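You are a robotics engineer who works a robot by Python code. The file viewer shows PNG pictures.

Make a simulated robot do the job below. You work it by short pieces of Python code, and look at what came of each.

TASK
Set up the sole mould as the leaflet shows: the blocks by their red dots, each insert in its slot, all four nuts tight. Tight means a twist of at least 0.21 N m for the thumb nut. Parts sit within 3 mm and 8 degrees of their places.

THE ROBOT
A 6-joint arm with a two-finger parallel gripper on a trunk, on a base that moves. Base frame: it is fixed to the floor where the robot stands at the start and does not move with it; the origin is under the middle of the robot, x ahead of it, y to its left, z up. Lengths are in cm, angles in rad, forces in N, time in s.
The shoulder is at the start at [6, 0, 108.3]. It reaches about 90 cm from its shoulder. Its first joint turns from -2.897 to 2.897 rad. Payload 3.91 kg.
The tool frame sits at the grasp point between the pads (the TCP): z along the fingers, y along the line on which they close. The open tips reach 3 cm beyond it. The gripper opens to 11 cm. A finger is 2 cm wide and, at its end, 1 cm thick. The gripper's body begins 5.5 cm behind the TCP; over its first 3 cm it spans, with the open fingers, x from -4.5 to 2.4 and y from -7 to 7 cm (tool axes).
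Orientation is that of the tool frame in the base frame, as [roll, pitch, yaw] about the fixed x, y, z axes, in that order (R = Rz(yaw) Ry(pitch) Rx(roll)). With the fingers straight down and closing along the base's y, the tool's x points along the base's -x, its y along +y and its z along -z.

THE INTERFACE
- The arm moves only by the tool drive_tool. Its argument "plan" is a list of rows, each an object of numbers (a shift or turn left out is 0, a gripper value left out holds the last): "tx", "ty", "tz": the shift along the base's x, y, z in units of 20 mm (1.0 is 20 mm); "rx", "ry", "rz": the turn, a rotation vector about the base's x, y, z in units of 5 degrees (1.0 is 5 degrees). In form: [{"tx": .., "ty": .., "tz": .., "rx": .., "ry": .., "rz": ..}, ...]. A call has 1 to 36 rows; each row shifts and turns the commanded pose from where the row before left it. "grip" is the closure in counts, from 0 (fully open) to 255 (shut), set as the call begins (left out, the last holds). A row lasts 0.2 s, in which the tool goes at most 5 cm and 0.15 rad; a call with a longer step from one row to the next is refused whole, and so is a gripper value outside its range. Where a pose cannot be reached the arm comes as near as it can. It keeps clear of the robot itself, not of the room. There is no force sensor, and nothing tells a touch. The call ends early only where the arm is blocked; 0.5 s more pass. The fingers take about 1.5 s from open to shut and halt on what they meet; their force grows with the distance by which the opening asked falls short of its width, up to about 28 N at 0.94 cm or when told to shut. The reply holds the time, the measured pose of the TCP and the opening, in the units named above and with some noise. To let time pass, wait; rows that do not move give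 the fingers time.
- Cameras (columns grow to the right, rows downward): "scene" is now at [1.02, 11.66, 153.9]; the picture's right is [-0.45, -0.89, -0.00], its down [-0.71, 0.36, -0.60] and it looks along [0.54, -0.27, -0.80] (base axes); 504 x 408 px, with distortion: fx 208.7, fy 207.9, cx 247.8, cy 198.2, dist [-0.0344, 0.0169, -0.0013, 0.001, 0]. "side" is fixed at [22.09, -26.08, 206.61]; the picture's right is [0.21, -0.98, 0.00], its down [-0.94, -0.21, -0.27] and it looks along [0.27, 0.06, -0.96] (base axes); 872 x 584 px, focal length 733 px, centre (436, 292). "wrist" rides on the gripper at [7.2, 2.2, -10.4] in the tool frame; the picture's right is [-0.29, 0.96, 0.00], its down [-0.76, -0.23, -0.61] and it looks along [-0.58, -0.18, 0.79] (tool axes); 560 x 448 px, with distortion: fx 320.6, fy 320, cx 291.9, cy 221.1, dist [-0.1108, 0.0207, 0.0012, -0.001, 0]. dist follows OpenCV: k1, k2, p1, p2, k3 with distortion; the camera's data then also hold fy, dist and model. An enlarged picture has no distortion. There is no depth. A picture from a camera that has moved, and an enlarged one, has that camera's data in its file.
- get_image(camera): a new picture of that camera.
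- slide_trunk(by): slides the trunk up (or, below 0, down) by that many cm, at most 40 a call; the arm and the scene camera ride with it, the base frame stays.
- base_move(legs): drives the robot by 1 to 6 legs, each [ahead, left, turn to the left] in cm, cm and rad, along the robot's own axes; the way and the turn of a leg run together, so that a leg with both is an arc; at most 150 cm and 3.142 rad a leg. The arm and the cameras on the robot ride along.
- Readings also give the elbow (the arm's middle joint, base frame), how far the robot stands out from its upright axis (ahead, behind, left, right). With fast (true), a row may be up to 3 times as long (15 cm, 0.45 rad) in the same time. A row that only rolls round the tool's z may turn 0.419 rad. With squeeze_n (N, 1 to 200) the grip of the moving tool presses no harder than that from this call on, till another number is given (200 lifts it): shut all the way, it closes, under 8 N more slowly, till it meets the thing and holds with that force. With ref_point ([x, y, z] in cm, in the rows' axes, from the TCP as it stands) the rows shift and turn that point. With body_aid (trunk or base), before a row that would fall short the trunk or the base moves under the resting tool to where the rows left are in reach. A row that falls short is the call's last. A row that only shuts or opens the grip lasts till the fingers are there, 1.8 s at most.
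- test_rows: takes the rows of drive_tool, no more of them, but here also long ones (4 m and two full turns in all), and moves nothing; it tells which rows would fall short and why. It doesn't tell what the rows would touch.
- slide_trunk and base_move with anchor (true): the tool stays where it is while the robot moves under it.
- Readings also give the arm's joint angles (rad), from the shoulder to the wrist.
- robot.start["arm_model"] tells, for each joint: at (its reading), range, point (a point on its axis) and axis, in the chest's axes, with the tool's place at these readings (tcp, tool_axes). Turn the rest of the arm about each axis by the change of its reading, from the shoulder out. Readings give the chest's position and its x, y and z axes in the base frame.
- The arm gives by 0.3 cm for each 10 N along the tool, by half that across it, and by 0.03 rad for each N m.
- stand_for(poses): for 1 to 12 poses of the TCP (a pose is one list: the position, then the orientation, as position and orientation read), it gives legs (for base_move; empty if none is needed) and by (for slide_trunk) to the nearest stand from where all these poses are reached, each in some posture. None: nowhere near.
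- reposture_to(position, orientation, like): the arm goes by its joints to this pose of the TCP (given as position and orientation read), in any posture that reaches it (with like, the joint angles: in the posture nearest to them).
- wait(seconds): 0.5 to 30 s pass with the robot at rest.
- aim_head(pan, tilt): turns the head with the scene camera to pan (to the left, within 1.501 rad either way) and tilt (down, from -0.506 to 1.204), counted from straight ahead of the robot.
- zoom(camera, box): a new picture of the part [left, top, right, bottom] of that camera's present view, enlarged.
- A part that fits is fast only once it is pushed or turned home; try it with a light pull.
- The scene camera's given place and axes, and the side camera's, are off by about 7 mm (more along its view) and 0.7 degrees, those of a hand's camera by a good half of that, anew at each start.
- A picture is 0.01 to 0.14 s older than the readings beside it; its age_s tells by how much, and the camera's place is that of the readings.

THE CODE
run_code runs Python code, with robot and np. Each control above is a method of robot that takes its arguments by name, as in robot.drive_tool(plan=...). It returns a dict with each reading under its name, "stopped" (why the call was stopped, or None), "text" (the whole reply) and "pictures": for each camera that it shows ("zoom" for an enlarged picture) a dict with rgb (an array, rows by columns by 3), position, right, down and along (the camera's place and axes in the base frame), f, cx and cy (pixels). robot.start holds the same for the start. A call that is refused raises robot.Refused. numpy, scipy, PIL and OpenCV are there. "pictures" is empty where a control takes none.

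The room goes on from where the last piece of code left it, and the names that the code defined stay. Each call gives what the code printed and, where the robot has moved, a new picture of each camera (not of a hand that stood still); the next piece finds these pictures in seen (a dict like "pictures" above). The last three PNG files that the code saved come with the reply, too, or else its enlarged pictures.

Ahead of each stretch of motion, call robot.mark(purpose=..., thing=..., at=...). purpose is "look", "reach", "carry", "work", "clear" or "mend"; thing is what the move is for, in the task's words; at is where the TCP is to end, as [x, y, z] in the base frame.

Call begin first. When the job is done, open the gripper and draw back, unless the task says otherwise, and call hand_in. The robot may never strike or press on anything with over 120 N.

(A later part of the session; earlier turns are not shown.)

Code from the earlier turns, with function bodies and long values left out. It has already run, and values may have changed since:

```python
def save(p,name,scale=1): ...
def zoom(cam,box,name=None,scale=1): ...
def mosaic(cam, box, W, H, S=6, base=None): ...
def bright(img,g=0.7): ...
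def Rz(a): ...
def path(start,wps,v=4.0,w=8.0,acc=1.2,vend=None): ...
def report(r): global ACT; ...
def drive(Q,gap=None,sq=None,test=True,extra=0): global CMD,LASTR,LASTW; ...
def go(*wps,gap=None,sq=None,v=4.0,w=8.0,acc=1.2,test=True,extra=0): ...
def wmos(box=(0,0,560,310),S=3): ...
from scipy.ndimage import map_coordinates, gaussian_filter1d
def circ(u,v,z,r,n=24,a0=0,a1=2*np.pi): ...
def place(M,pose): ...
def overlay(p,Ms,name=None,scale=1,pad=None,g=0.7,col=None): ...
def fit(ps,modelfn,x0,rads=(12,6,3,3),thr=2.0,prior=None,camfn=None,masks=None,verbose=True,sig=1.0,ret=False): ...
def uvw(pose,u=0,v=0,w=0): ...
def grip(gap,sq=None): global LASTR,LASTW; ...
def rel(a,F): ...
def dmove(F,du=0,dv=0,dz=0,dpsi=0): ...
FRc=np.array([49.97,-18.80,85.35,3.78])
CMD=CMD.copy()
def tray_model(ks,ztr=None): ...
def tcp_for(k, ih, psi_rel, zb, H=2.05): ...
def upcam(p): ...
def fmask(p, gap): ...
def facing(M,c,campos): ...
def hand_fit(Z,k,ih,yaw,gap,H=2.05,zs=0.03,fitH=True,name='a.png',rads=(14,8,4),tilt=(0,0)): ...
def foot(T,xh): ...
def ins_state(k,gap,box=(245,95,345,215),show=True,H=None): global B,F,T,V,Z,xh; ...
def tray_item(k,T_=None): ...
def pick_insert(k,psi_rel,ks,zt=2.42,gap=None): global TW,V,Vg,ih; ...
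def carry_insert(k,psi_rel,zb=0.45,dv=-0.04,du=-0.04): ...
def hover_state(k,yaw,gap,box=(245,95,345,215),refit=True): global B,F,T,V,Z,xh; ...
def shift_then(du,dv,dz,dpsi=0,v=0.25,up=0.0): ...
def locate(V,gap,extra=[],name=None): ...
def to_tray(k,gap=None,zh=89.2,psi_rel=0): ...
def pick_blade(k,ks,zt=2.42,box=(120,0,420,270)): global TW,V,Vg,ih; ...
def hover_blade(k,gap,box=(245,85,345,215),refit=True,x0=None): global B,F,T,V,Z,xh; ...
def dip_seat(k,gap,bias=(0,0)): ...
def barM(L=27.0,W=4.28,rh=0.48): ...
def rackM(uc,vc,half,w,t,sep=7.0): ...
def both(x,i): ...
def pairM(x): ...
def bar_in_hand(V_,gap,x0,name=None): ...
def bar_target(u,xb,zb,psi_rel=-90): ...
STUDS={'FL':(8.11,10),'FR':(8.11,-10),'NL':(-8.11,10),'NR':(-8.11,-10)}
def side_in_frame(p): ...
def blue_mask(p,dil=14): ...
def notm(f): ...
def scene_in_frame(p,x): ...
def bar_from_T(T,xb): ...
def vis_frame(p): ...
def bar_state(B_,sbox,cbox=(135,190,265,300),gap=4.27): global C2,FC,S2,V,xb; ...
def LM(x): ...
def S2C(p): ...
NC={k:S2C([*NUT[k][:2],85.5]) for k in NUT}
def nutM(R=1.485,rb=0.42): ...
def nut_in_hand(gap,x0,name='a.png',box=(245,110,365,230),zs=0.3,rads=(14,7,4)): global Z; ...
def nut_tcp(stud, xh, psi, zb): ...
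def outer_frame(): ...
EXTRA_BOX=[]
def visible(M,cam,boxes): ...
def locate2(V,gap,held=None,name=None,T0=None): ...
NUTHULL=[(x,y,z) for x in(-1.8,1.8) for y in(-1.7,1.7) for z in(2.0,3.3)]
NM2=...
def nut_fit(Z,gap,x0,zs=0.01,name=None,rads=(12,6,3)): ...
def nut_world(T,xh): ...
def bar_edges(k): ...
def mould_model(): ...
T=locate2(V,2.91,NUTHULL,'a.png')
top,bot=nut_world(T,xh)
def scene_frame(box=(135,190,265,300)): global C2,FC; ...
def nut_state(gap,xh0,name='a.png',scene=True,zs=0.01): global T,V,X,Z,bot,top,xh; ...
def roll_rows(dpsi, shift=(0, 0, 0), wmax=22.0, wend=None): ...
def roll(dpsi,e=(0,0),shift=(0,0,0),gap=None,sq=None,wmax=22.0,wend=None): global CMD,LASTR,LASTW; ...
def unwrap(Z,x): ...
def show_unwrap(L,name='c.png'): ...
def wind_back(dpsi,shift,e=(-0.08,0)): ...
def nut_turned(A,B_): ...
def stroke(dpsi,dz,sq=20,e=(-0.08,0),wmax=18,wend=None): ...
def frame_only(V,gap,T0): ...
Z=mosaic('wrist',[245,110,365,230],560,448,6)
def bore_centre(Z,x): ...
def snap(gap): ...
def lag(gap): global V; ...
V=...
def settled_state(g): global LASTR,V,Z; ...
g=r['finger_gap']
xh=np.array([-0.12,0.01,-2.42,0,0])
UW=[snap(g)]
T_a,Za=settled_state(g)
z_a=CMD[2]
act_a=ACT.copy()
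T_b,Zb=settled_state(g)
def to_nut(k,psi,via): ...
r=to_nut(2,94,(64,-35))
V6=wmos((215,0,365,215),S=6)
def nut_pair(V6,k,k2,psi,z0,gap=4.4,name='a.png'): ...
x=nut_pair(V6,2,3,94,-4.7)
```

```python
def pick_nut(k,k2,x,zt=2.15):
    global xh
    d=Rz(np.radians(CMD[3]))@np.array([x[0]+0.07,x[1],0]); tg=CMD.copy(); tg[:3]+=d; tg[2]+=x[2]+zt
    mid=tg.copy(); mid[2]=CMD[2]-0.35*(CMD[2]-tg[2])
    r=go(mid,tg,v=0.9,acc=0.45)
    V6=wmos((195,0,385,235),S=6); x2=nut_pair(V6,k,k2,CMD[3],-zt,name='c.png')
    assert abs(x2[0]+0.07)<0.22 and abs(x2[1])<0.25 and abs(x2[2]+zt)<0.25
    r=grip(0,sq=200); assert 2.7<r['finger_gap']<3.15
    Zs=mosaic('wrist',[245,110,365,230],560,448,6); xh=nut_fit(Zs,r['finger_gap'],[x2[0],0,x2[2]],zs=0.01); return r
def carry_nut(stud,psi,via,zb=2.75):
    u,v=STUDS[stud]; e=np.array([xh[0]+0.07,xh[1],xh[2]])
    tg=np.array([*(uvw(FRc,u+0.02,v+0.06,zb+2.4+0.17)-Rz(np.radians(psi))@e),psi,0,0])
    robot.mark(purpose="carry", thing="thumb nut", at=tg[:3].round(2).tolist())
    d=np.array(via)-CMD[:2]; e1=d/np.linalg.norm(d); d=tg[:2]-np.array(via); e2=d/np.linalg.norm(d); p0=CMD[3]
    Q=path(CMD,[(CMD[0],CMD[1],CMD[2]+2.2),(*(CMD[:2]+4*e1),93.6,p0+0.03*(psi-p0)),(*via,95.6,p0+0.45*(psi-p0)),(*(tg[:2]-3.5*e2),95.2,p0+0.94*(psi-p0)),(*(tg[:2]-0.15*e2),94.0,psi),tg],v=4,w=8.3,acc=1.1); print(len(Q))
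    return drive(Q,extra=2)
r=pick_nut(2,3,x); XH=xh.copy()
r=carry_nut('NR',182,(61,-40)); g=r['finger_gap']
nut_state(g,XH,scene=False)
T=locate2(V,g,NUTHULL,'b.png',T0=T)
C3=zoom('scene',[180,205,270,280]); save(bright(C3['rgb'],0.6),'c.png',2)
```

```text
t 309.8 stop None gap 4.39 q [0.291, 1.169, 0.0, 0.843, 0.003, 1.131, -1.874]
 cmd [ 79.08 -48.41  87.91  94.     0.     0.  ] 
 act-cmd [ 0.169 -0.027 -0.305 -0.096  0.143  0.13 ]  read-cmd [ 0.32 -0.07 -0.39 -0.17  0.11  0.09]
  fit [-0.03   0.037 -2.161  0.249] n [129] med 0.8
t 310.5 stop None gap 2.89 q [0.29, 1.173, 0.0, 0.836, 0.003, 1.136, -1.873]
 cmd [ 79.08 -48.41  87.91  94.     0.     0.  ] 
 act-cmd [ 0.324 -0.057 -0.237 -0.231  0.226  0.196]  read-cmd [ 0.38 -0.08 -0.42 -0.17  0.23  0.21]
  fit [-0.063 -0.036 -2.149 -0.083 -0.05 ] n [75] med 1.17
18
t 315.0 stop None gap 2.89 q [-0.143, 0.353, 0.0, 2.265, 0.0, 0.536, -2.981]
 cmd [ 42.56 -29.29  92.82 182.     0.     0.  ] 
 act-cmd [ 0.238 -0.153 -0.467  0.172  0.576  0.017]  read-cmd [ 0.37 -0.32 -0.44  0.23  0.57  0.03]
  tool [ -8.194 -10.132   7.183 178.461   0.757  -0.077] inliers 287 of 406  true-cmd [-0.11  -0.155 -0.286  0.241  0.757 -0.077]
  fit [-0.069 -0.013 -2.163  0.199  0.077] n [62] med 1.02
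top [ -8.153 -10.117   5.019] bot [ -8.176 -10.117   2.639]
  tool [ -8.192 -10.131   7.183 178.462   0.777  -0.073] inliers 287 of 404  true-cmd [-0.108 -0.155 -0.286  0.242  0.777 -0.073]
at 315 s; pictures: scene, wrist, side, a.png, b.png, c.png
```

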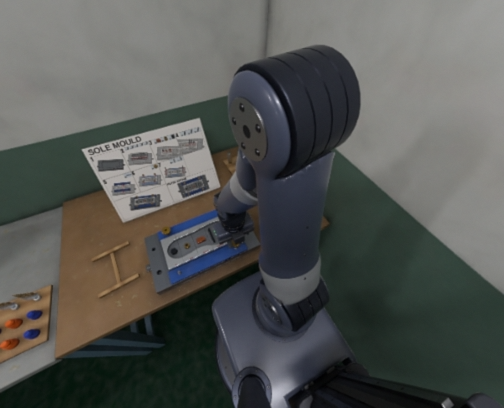

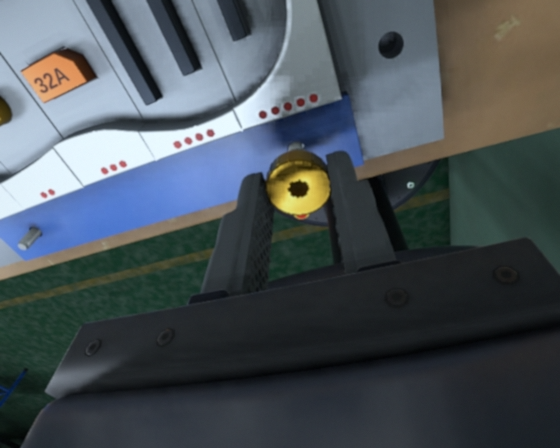

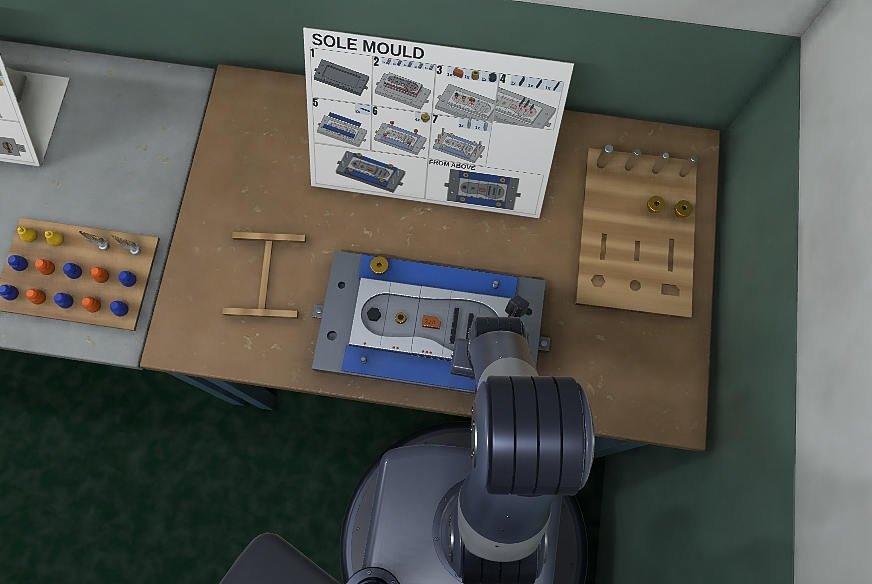

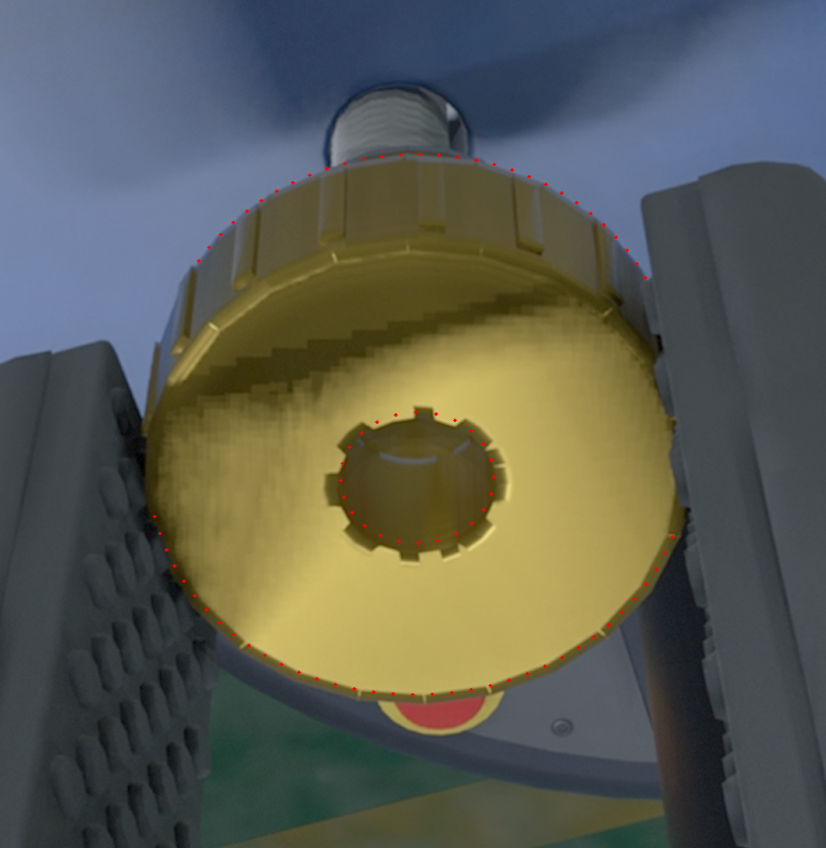

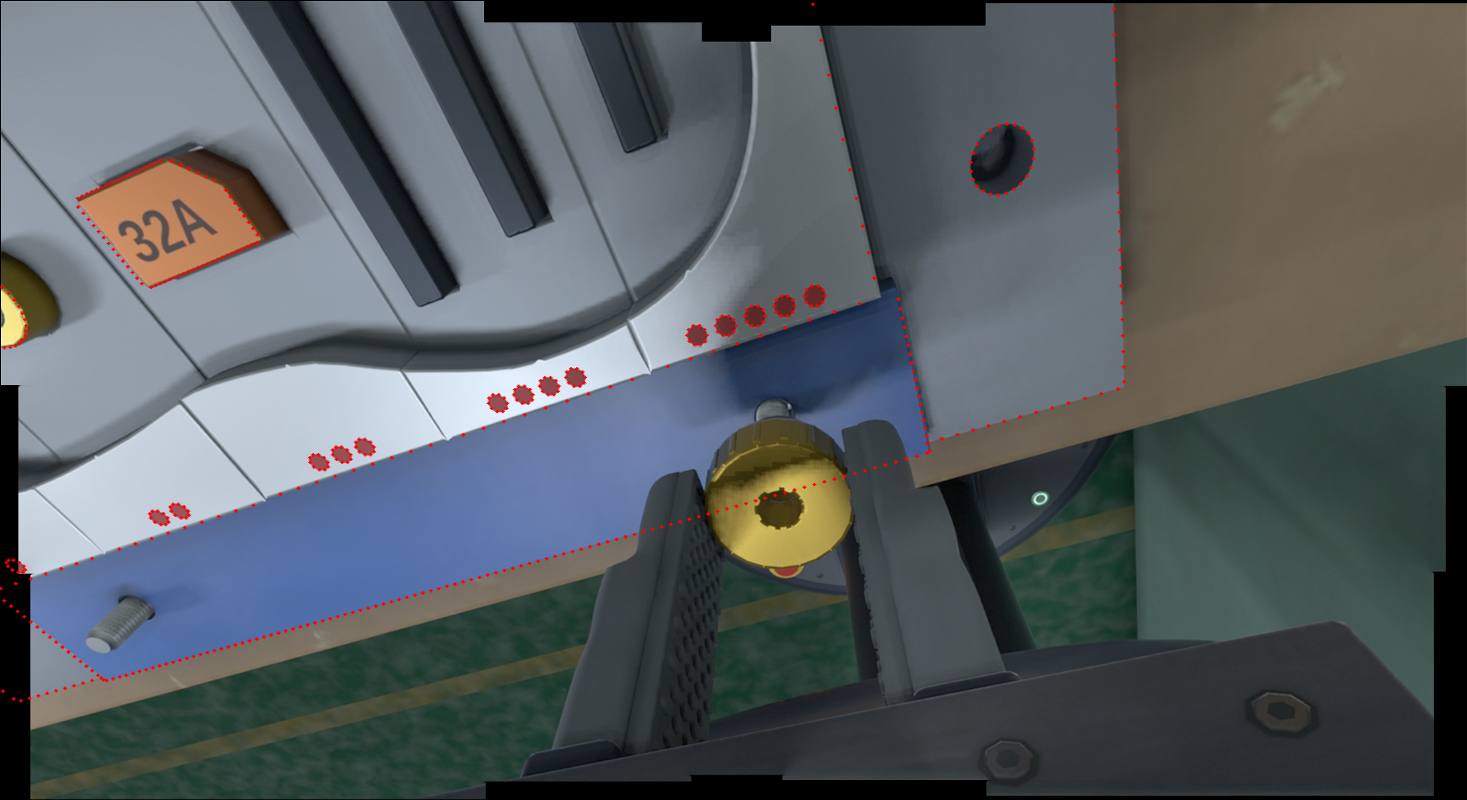

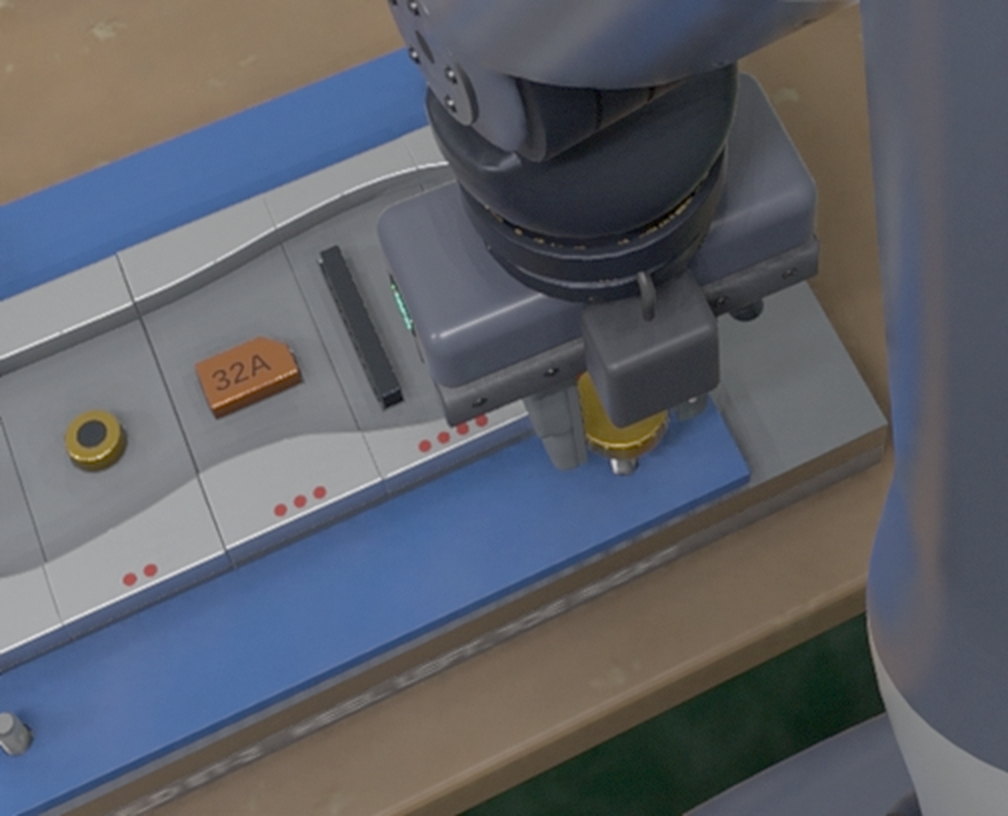

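```python
z0=T[2]-rel(CMD,FRc)[2]; XH=xh.copy()
r=shift_then(0.045,0.115,-0.55,0,v=0.2)
nut_state(g,XH,scene=False); print('z lag',T[2]-rel(CMD,FRc)[2]-z0)
```

```text
t 316.7 stop None gap 2.89 q [-0.154, 0.374, 0.0, 2.264, 0.0, 0.515, -2.969]
 cmd [ 42.6  -29.17  92.27 182.     0.     0.  ] 
 act-cmd [ 0.153 -0.071 -0.252  0.145  0.686  0.254]  read-cmd [ 0.32 -0.24 -0.41  0.23  0.69  0.15]
  tool [ -8.1   -10.011   6.692 178.432   0.837  -0.076] inliers 281 of 393  true-cmd [-0.061 -0.15  -0.227  0.212  0.837 -0.076]
  fit [-0.065 -0.013 -2.175  0.168  0.044] n [62] med 0.76
top [-8.067 -9.996  4.516] bot [-8.095 -9.994  2.137]
z lag 0.058702307532300324
at 317 s; pictures: scene, wrist, side, a.png
```

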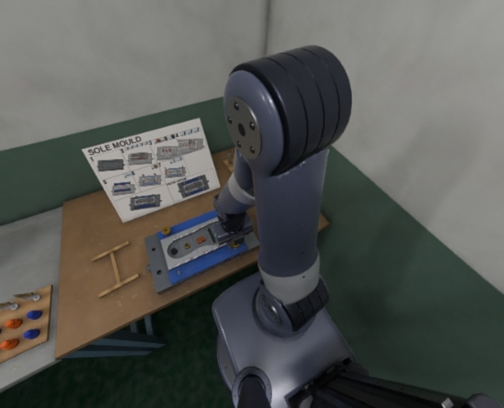

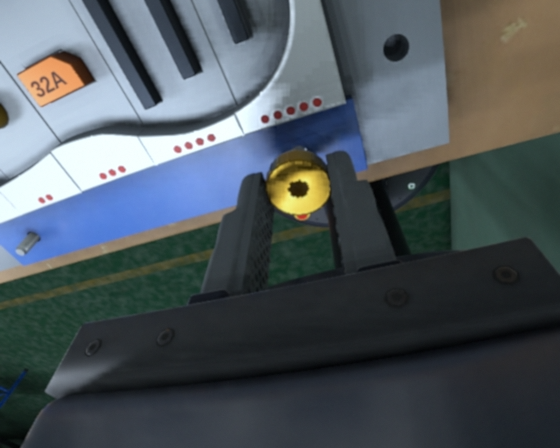

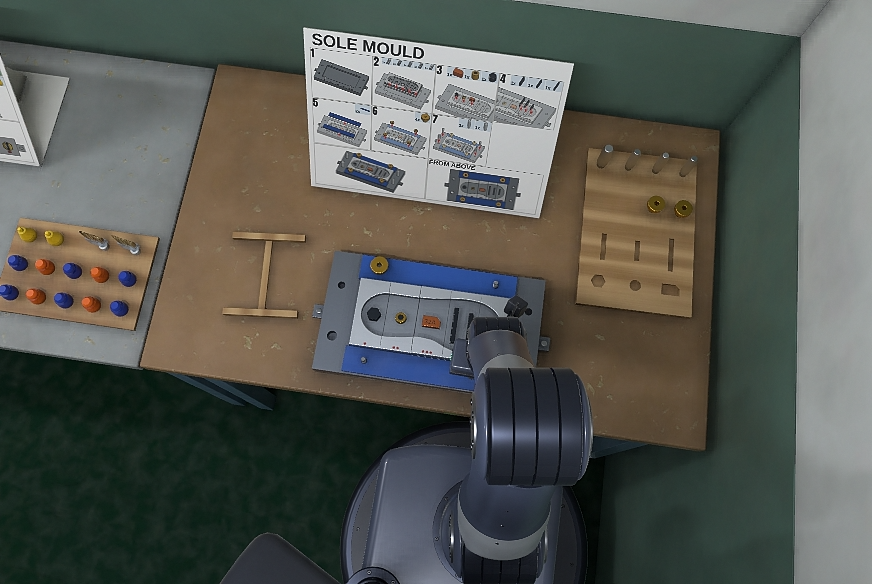

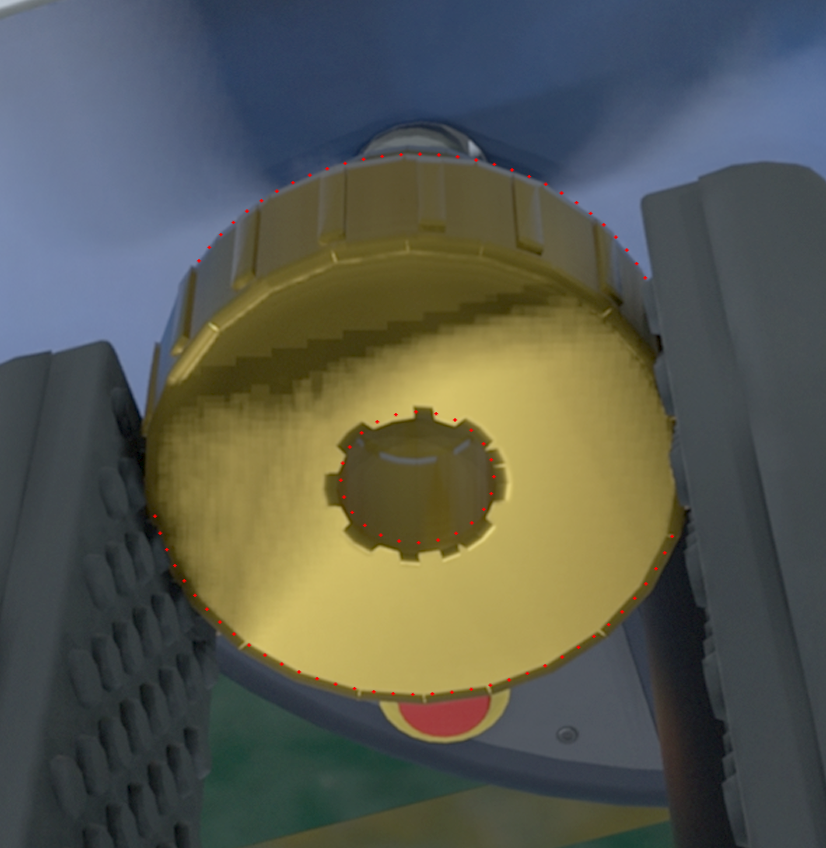

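```python
r=go(dmove(FRc,-0.03,0,-1.1),v=0.3,acc=0.2)
nut_state(g,XH,scene=False); print('z lag',T[2]-rel(CMD,FRc)[2]-z0); top0=top.copy()
assert 3.5<top[2]<3.75
robot.mark(purpose="work", thing="thumb nut", at=CMD[:3].round(2).tolist())
UW=[unwrap(Z,bore_centre(Z,xh))]
r=roll(-339,e=(xh[0]+0.07,0),wmax=20)
nut_state(g,XH,scene=False); print('z lag',T[2]-rel(CMD,FRc)[2]-z0,'sank',top0[2]-top[2])
UW.append(unwrap(Z,bore_centre(Z,xh))); nut_turned(*UW); show_unwrap(UW)
```

```text
t 318.0 stop None gap 2.89 q [-0.152, 0.407, 0.0, 2.271, -0.002, 0.475, -2.971]
 cmd [ 42.57 -29.17  91.17 182.     0.     0.  ] 
 act-cmd [ 0.245 -0.028 -0.087  0.211  0.6    0.094]  read-cmd [ 0.19 -0.21 -0.21  0.23  0.57  0.15]
  tool [ -8.169 -10.014   5.776 178.487   0.854  -0.005] inliers 276 of 381  true-cmd [-0.1   -0.153 -0.043  0.267  0.854 -0.005]
  fit [-0.08  -0.01  -2.177  0.244  0.061] n [66] med 1.15
top [ -8.122 -10.006   3.599] bot [ -8.147 -10.007   1.219]
z lag 0.2433683287238786
t 322.5 stop None gap 2.89 q [-0.155, 0.407, 0.0, 2.278, -0.01, 0.459, 2.962]
 cmd [  42.57  -29.18   91.17 -157.      0.      0.  ] 
 act-cmd [ 0.275 -0.174 -0.122  0.031  0.128  0.221]  read-cmd [ 0.11 -0.32 -0.2   0.03  0.23  0.21]
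 rows 21
  tool [  -8.181  -10.039    5.651 -159.737    0.501    0.075] inliers 218 of 301  true-cmd [-0.112 -0.175 -0.168  1.043  0.501  0.075]
  fit [-0.077 -0.014 -2.173  0.217  0.063] n [69] med 0.98
top [ -8.13  -10.009   3.477] bot [ -8.139 -10.018   1.097]
z lag 0.11825142015023804 sank 0.12165953067914126
  nut turned in hand: [(0.5, 0.5), (-90.5, 0.42), (-45.0, 0.41)]
at 323 s; pictures: scene, wrist, side, a.png, c.png
```

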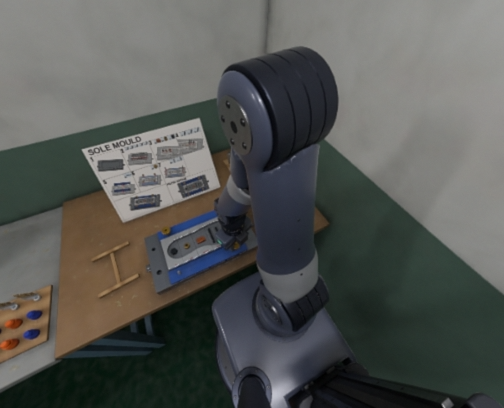

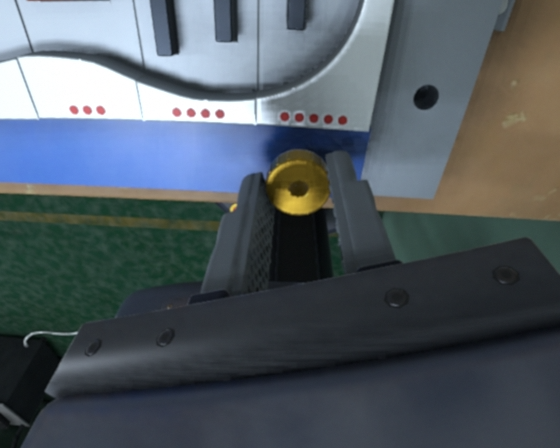

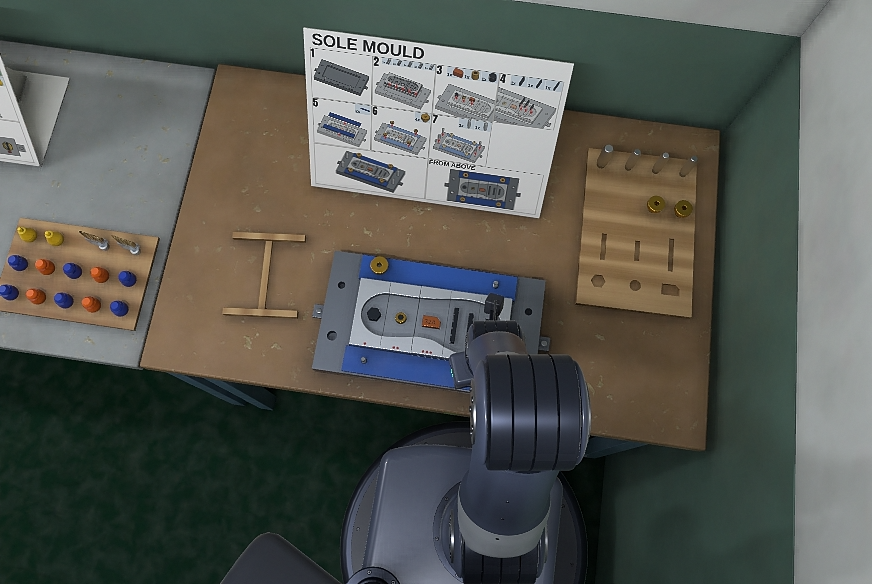

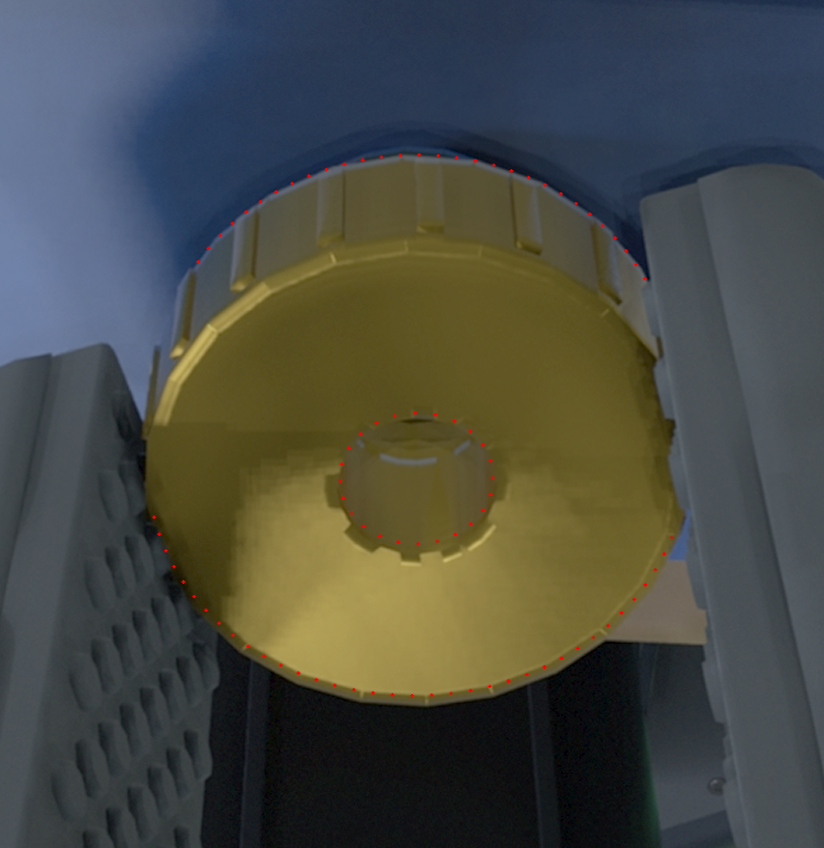

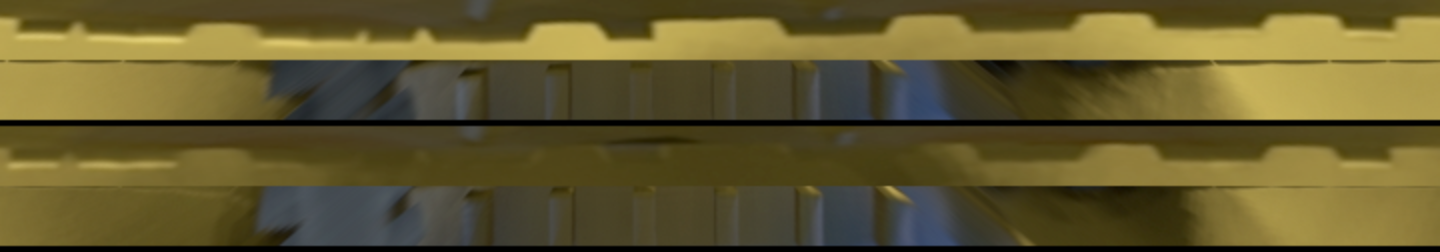

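```python
def rib_phase(U):
    g_=U[1][6:24,226:426].astype(float).sum(-1).mean(0); g_=np.abs(gaussian_filter1d(np.log(g_+20),1.5,order=1)); g_=g_/(gaussian_filter1d(g_,20)+1e-4); t=np.arange(226,426)*0.5
    return np.degrees(np.angle(((g_-g_.mean())*np.hanning(200)*np.exp(1j*np.radians(18*t))).sum()))/18
def stroke(dpsi,dz,wmax=20,wend=None,scene=False):
    global xh
    r=grip(0,sq=200); g=r['finger_gap']; assert 2.65<g<3.15
    Zs=mosaic('wrist',[245,110,365,230],560,448,6); xh=nut_fit(Zs,g,xh,zs=0.04,rads=(20,12,6,3)); A=unwrap(Zs,bore_centre(Zs,xh))
    r=roll(dpsi,e=(np.clip(xh[0]+0.07,-0.15,0.15),0),shift=(0,0,dz),wmax=wmax,wend=wend)
    nut_state(r['finger_gap'],xh,zs=0.04,scene=scene)
    B_=unwrap(Z,bore_centre(Z,xh)); UW.extend([A,B_]); s=nut_turned(A,B_); d=(rib_phase(B_)-rib_phase(A)+10)%20-10; print('  ribs moved',round(d,1))
    return s,d
def run_down(n,span,first_up=0.08):
    for i in range(n):
        wind_back(span,(0,0,first_up if i==0 else 0.0),e=(0,0))
        s,d=stroke(-span,-0.118)
        print('== stroke',i+2,'top',top.round(3),'tool z',T[2].round(2))
        if abs(d)>4 or T[2]<5.15: break
UW=[]; run_down(3,339); show_unwrap(UW)
```

```text
t 323.1 stop None gap 4.01 q [-0.157, 0.408, 0.0, 2.276, -0.01, 0.459, 2.965]
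 cmd [  42.57  -29.18   91.17 -157.      0.      0.  ] 
 act-cmd [ 0.158 -0.144 -0.249 -0.096  0.26   0.326]  read-cmd [ 0.15 -0.24 -0.25 -0.08  0.29  0.32]
t 327.4 stop None gap 4.01 q [-0.154, 0.412, 0.0, 2.271, 0.002, 0.464, -2.976]
 cmd [ 42.57 -29.18  91.25 182.     0.     0.  ] 
 act-cmd [ 0.21  -0.004 -0.266  0.371  0.26  -0.01 ]  read-cmd [ 0.34 -0.26 -0.34  0.41  0.34  0.03]
 rows 19
t 328.1 stop None gap 2.7 q [-0.154, 0.412, 0.0, 2.274, -0.002, 0.463, -2.965]
 cmd [ 42.57 -29.18  91.25 182.     0.     0.  ] 
 act-cmd [ 0.166 -0.266 -0.352  0.026  0.4    0.074]  read-cmd [ 0.21 -0.25 -0.39 -0.05  0.46  0.03]
  fit [-0.036 -0.027 -2.183  0.009 -0.003] n [66] med 0.63
t 332.9 stop None gap 2.69 q [-0.155, 0.417, 0.0, 2.272, -0.007, 0.461, 2.96]
 cmd [  42.57  -29.16   91.13 -157.      0.      0.  ] 
 act-cmd [ 0.126 -0.253 -0.344 -0.101  0.469  0.045]  read-cmd [ 0.22 -0.23 -0.31 -0.02  0.63  0.03]
 rows 21
  tool [  -8.159  -10.035    5.472 -160.555    0.852   -0.049] inliers 216 of 301  true-cmd [-0.088 -0.183 -0.31   0.225  0.852 -0.049]
  fit [-0.035 -0.028 -2.187  0.048  0.011] n [66] med 0.63
top [ -8.167 -10.007   3.285] bot [ -8.199 -10.016   0.905]
  nut turned in hand: [(-180.0, 0.6), (-135.5, 0.36), (135.0, 0.33)]
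  ribs moved 1.6
== stroke 2 top [ -8.167 -10.007   3.285] tool z 5.47
t 333.4 stop None gap 4.03 q [-0.159, 0.415, 0.0, 2.271, -0.007, 0.464, 2.967]
 cmd [  42.57  -29.16   91.13 -157.      0.      0.  ] 
 act-cmd [ 0.246 -0.017 -0.333 -0.177  0.516  0.172]  read-cmd [ 0.23 -0.03 -0.32 -0.14  0.63  0.03]
t 337.7 stop None gap 4.03 q [-0.157, 0.414, 0.0, 2.276, -0.009, 0.457, -2.962]
 cmd [ 42.57 -29.16  91.13 182.     0.     0.  ] 
 act-cmd [ 0.251 -0.114 -0.38   0.45   0.154  0.206]  read-cmd [ 0.18 -0.15 -0.37  0.46  0.34  0.38]
 rows 19
t 338.2 stop None gap 2.92 q [-0.159, 0.415, 0.0, 2.274, -0.014, 0.457, -2.948]
 cmd [ 42.57 -29.16  91.13 182.     0.     0.  ] 
 act-cmd [ 0.291 -0.209 -0.331 -0.002  0.134  0.438]  read-cmd [ 0.21 -0.26 -0.42  0.01  0.29  0.32]
  fit [ 0.017 -0.025 -2.21  -0.012 -0.017] n [67] med 0.7
t 342.7 stop None gap 2.91 q [-0.155, 0.422, 0.0, 2.271, -0.005, 0.459, 2.957]
 cmd [  42.56  -29.13   91.01 -157.      0.      0.  ] 
 act-cmd [ 0.275 -0.092 -0.428  0.067  0.535  0.054]  read-cmd [ 0.24 -0.33 -0.38  0.2   0.63  0.03]
 rows 21
  tool [  -8.095  -10.016    5.386 -159.198    0.899   -0.125] inliers 217 of 290  true-cmd [-0.02  -0.195 -0.277  1.582  0.899 -0.125]
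  fit [ 0.03  -0.028 -2.218  0.045  0.027] n [68] med 0.58
top [ -8.167 -10.009   3.168] bot [ -8.201 -10.018   0.789]
  nut turned in hand: [(-0.5, 0.63), (90.5, 0.56), (45.0, 0.51)]
  ribs moved -0.9
== stroke 3 top [ -8.167 -10.009   3.168] tool z 5.39
t 343.4 stop None gap 4.01 q [-0.161, 0.421, 0.0, 2.271, -0.005, 0.461, 2.962]
 cmd [  42.56  -29.13   91.01 -157.      0.      0.  ] 
 act-cmd [ 0.218  0.035 -0.35   0.109  0.518  0.048]  read-cmd [ 0.27 -0.14 -0.33  0.09  0.63  0.09]
t 347.6 stop None gap 4.01 q [-0.157, 0.421, 0.0, 2.272, 0.002, 0.456, -2.969]
 cmd [ 42.56 -29.13  91.01 182.     0.     0.  ] 
 act-cmd [ 0.278 -0.005 -0.24   0.32   0.443  0.067]  read-cmd [ 0.29 -0.14 -0.35  0.23  0.4   0.03]
 rows 19
t 348.4 stop None gap 2.74 q [-0.154, 0.417, 0.0, 2.272, -0.003, 0.459, -2.969]
 cmd [ 42.56 -29.13  91.01 182.     0.     0.  ] 
 act-cmd [ 0.278 -0.236 -0.321  0.333  0.39   0.175]  read-cmd [ 0.25 -0.31 -0.3   0.29  0.34  0.15]
  fit [ 0.033 -0.027 -2.279  0.092  0.044] n [69] med 0.75
t 353.0 stop None gap 2.73 q [-0.157, 0.422, 0.0, 2.274, -0.012, 0.452, 2.957]
 cmd [  42.55  -29.1    90.9  -157.      0.      0.  ] 
 act-cmd [ 0.335 -0.174 -0.314  0.42   0.413  0.278]  read-cmd [ 0.27 -0.32 -0.24  0.49  0.4   0.21]
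 rows 21
  tool [  -8.091  -10.007    5.346 -159.634    0.733    0.055] inliers 217 of 297  true-cmd [-0.01  -0.223 -0.199  1.146  0.733  0.055]
  fit [ 0.039 -0.029 -2.286  0.073  0.05 ] n [68] med 0.63
top [ -8.164 -10.005   3.061] bot [ -8.188 -10.019   0.681]
  nut turned in hand: [(0.0, 0.91), (-45.0, 0.63), (44.5, 0.61)]
  ribs moved -0.0
== stroke 4 top [ -8.164 -10.005   3.061] tool z 5.35
at 353 s; pictures: scene, wrist, side, a.png, c.png
```

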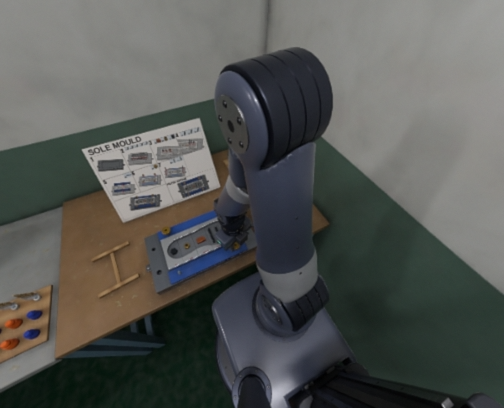

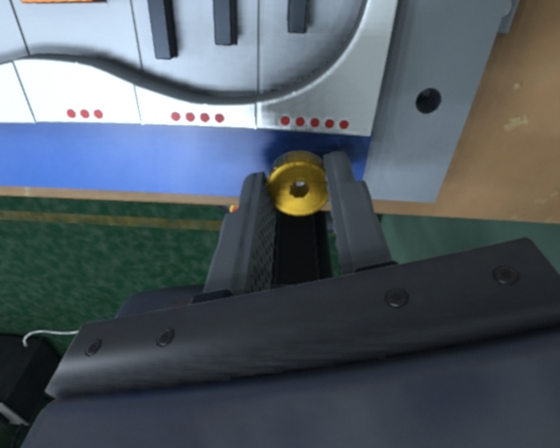

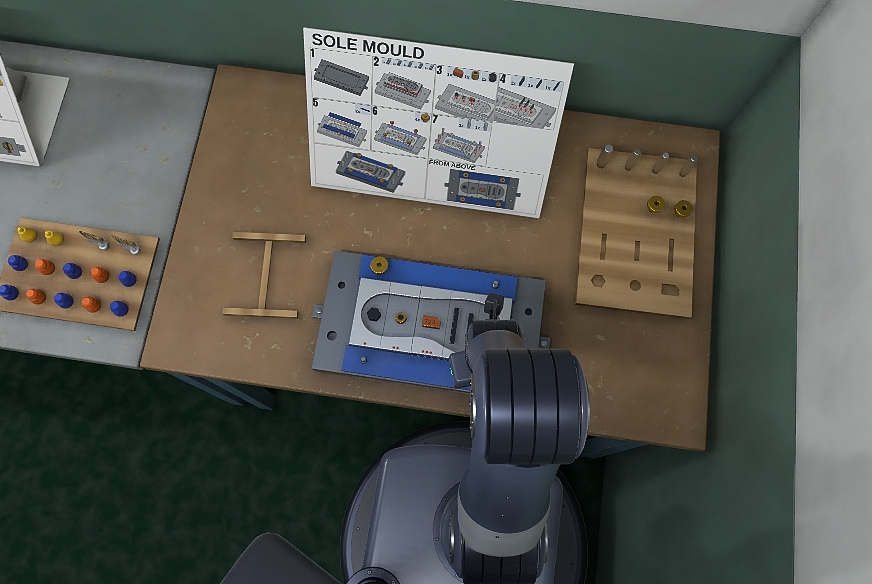

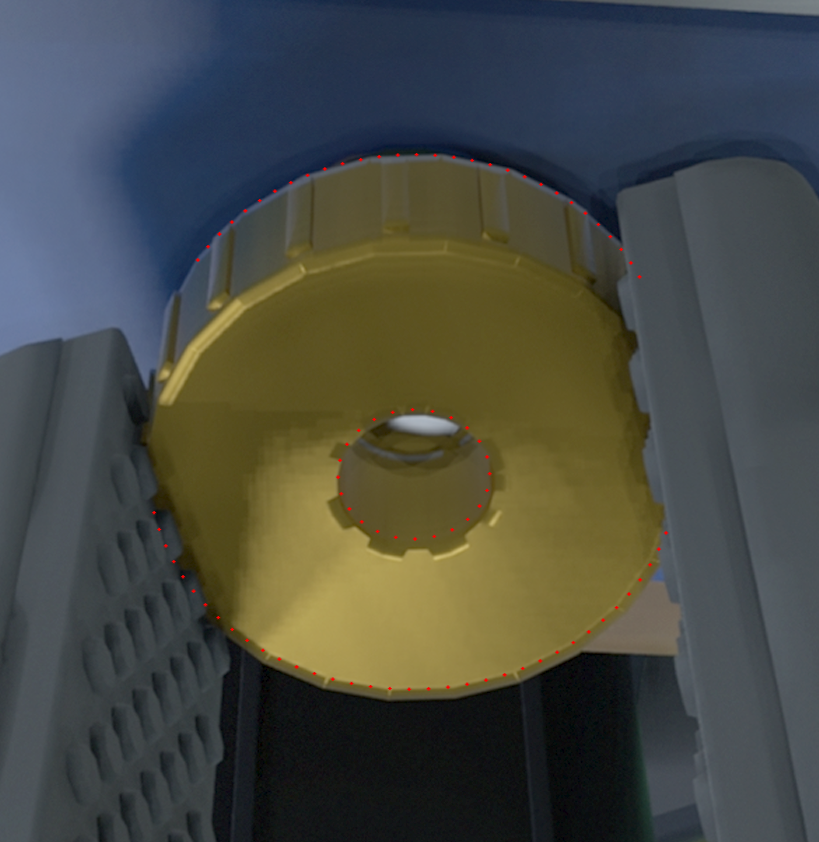

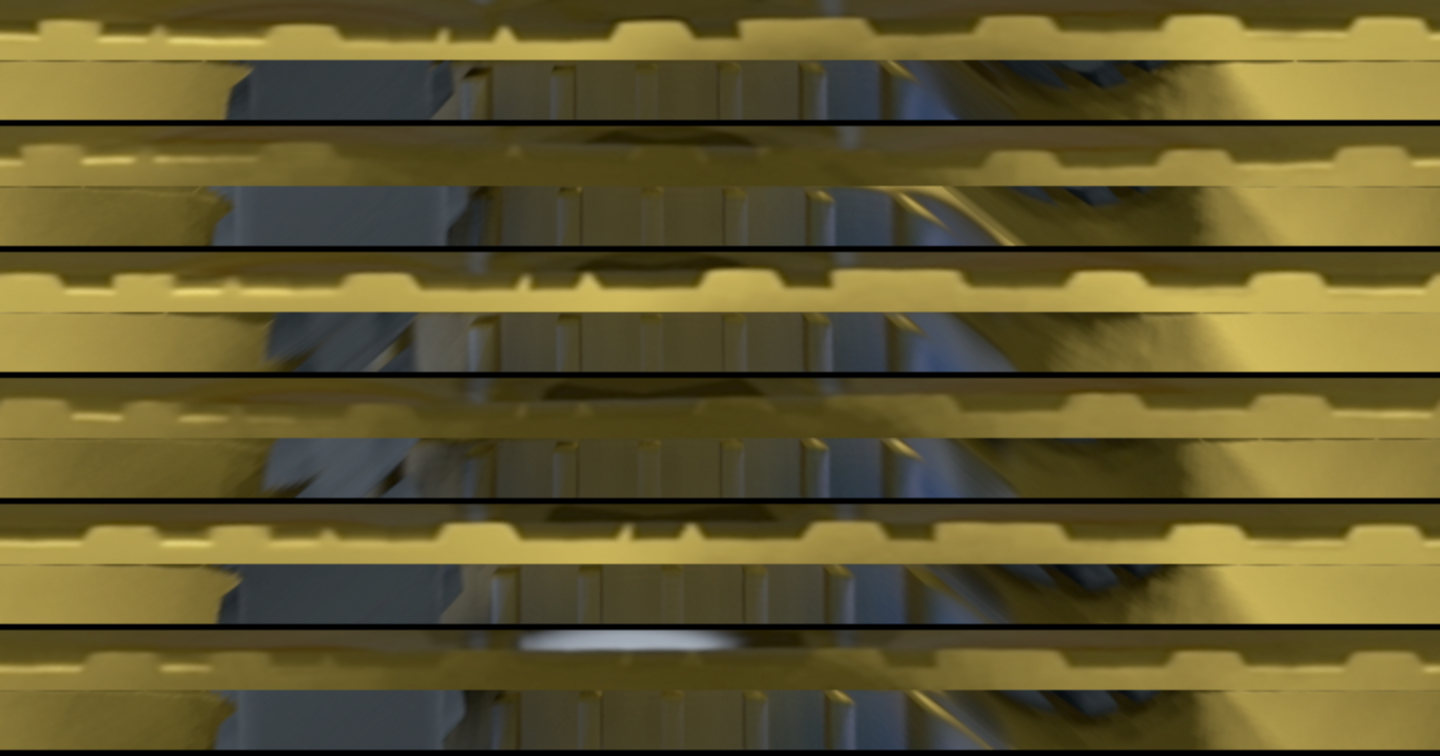

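```python
def final_stroke(back,fwd,scene=False):
    global UW
    UW=[]; wind_back(back,(0,0,0.0),e=(0,0))
    s,d=stroke(-fwd,-0.03,wmax=8.4,scene=scene)
    show_unwrap(UW); return s,d
s,d=final_stroke(260,150)
```

```text
t 353.6 stop None gap 4.02 q [-0.162, 0.428, 0.0, 2.276, -0.012, 0.447, 2.971]
 cmd [  42.55  -29.1    90.9  -157.      0.      0.  ] 
 act-cmd [ 0.167 -0.063 -0.367 -0.04   0.445  0.201]  read-cmd [ 0.23 -0.16 -0.41  0.09  0.52  0.15]
t 356.8 stop None gap 4.02 q [-0.15, 0.424, 0.0, 2.274, 0.019, 0.449, -1.611]
 cmd [ 42.55 -29.1   90.9  103.     0.     0.  ] 
 act-cmd [ 0.255 -0.156 -0.136  0.084  0.447  0.189]  read-cmd [ 0.34 -0.17 -0.33  0.17  0.46  0.21]
 rows 15
t 357.6 stop None gap 2.84 q [-0.157, 0.422, 0.0, 2.279, 0.007, 0.44, -1.592]
 cmd [ 42.55 -29.1   90.9  103.     0.     0.  ] 
 act-cmd [ 0.09  -0.123 -0.235  0.099  0.07  -0.049]  read-cmd [ 0.21 -0.08 -0.41  0.11  0.23  0.03]
  fit [-0.218 -0.007 -2.19  -0.148 -0.027] n [68] med 0.87
t 361.8 stop None gap 2.72 q [-0.155, 0.424, 0.0, 2.279, -0.023, 0.435, 1.035]
 cmd [ 42.69 -29.35  90.87 -47.     0.     0.  ] 
 act-cmd [ 0.118  0.028 -0.248  1.101  0.47  -0.206]  read-cmd [ 0.04 -0.26 -0.45  0.96  0.57 -0.21]
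 rows 19
  tool [ -7.999 -10.099   5.229 -49.423   0.588  -0.247] inliers 154 of 176  true-cmd [-0.035 -0.054 -0.286  1.357  0.588 -0.247]
  fit [-0.105 -0.01  -2.167  0.019 -0.003] n [40] med 0.77
top [ -8.067 -10.049   3.061] bot [ -8.059 -10.073   0.681]
  nut turned in hand: [(-9.5, 0.44), (-56.0, 0.44), (37.0, 0.41)]
  ribs moved -4.3
at 362 s; pictures: scene, wrist, side, a.png, c.png
```

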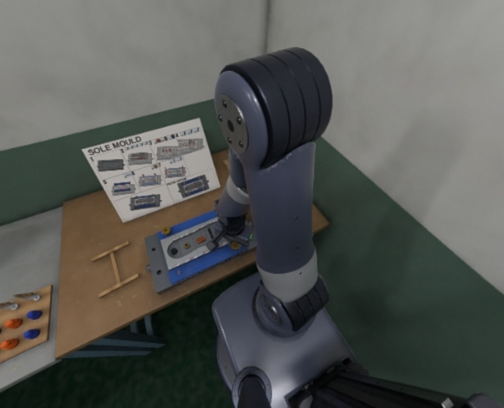

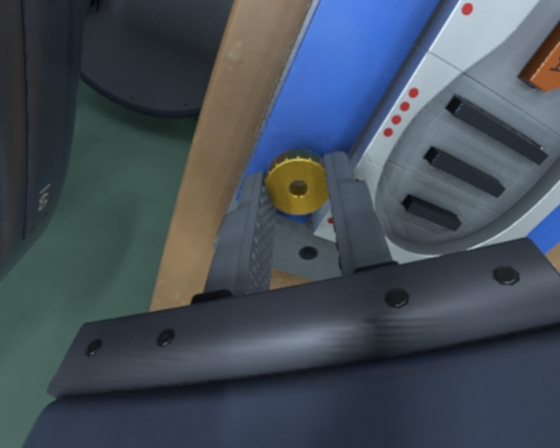

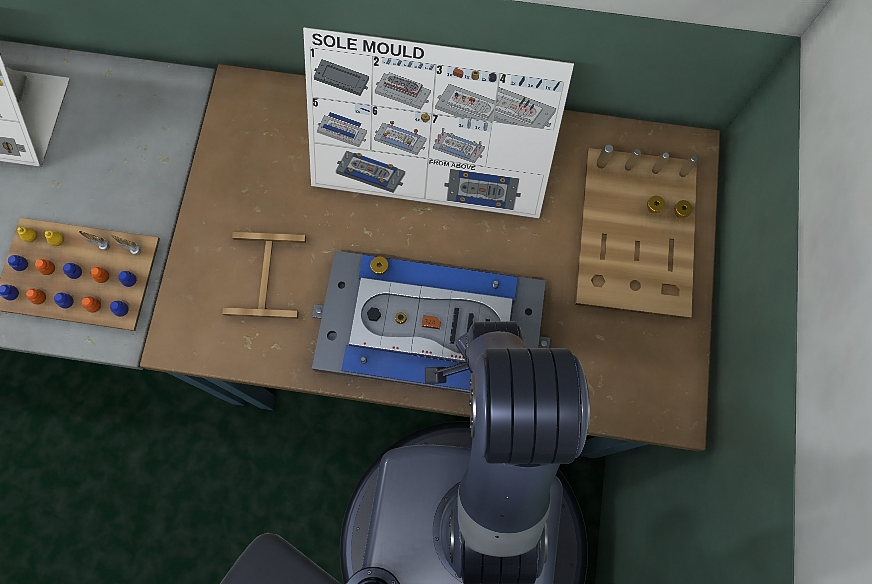

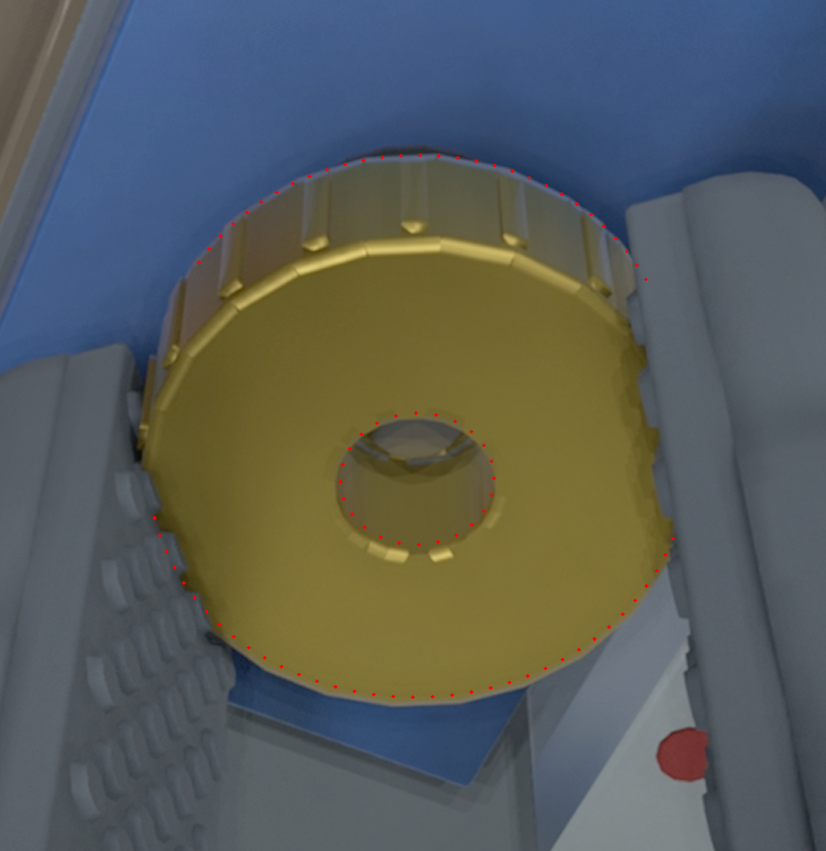

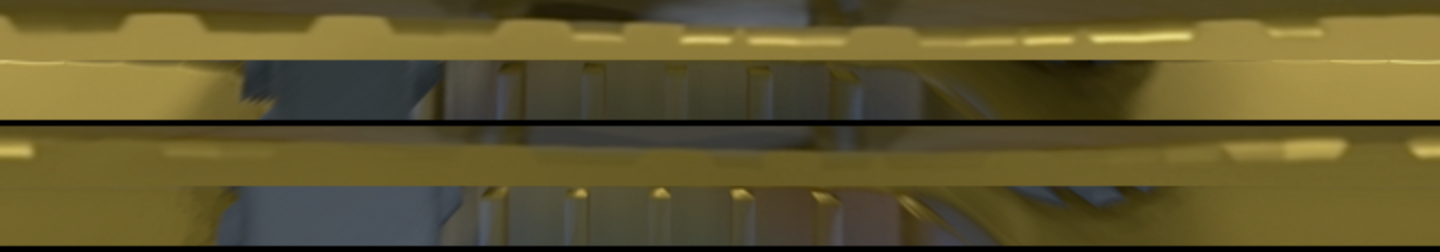

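```python
robot.mark(purpose="clear", thing="thumb nut", at=[CMD[0],CMD[1],94.0])
grip(4.4)
EXTRA_BOX.append(((-8.11-1.5,-10-1.5,0.8),(-8.11+1.5,-10+1.5,3.2)))
r=to_nut(3,62,(61,-42))
V6=wmos((120,0,365,215),S=6)
x=nut_pair(V6,3,4,62,-4.65)
```

```text
t 362.4 stop None gap 4.42 q [-0.152, 0.426, 0.0, 2.281, -0.014, 0.429, 1.04]
 cmd [ 42.69 -29.35  90.87 -47.     0.     0.  ] 
 act-cmd [ 0.011 -0.004 -0.415  0.17   0.342  0.087]  read-cmd [ 0.07 -0.27 -0.49  0.16  0.52  0.03]
20
t 367.2 stop None gap 4.42 q [0.365, 1.192, 0.0, 0.714, 0.005, 1.232, -1.395]
 cmd [ 80.02 -53.4   90.4   62.     0.     0.  ] 
 act-cmd [ 0.037 -0.178 -0.283  0.144  0.239 -0.187]  read-cmd [ 0.19 -0.18 -0.31  0.14  0.29 -0.15]
  fit [-0.053  0.069 -4.507 -0.087] n [149] med 0.81
at 367 s; pictures: scene, wrist, side, a.png
```

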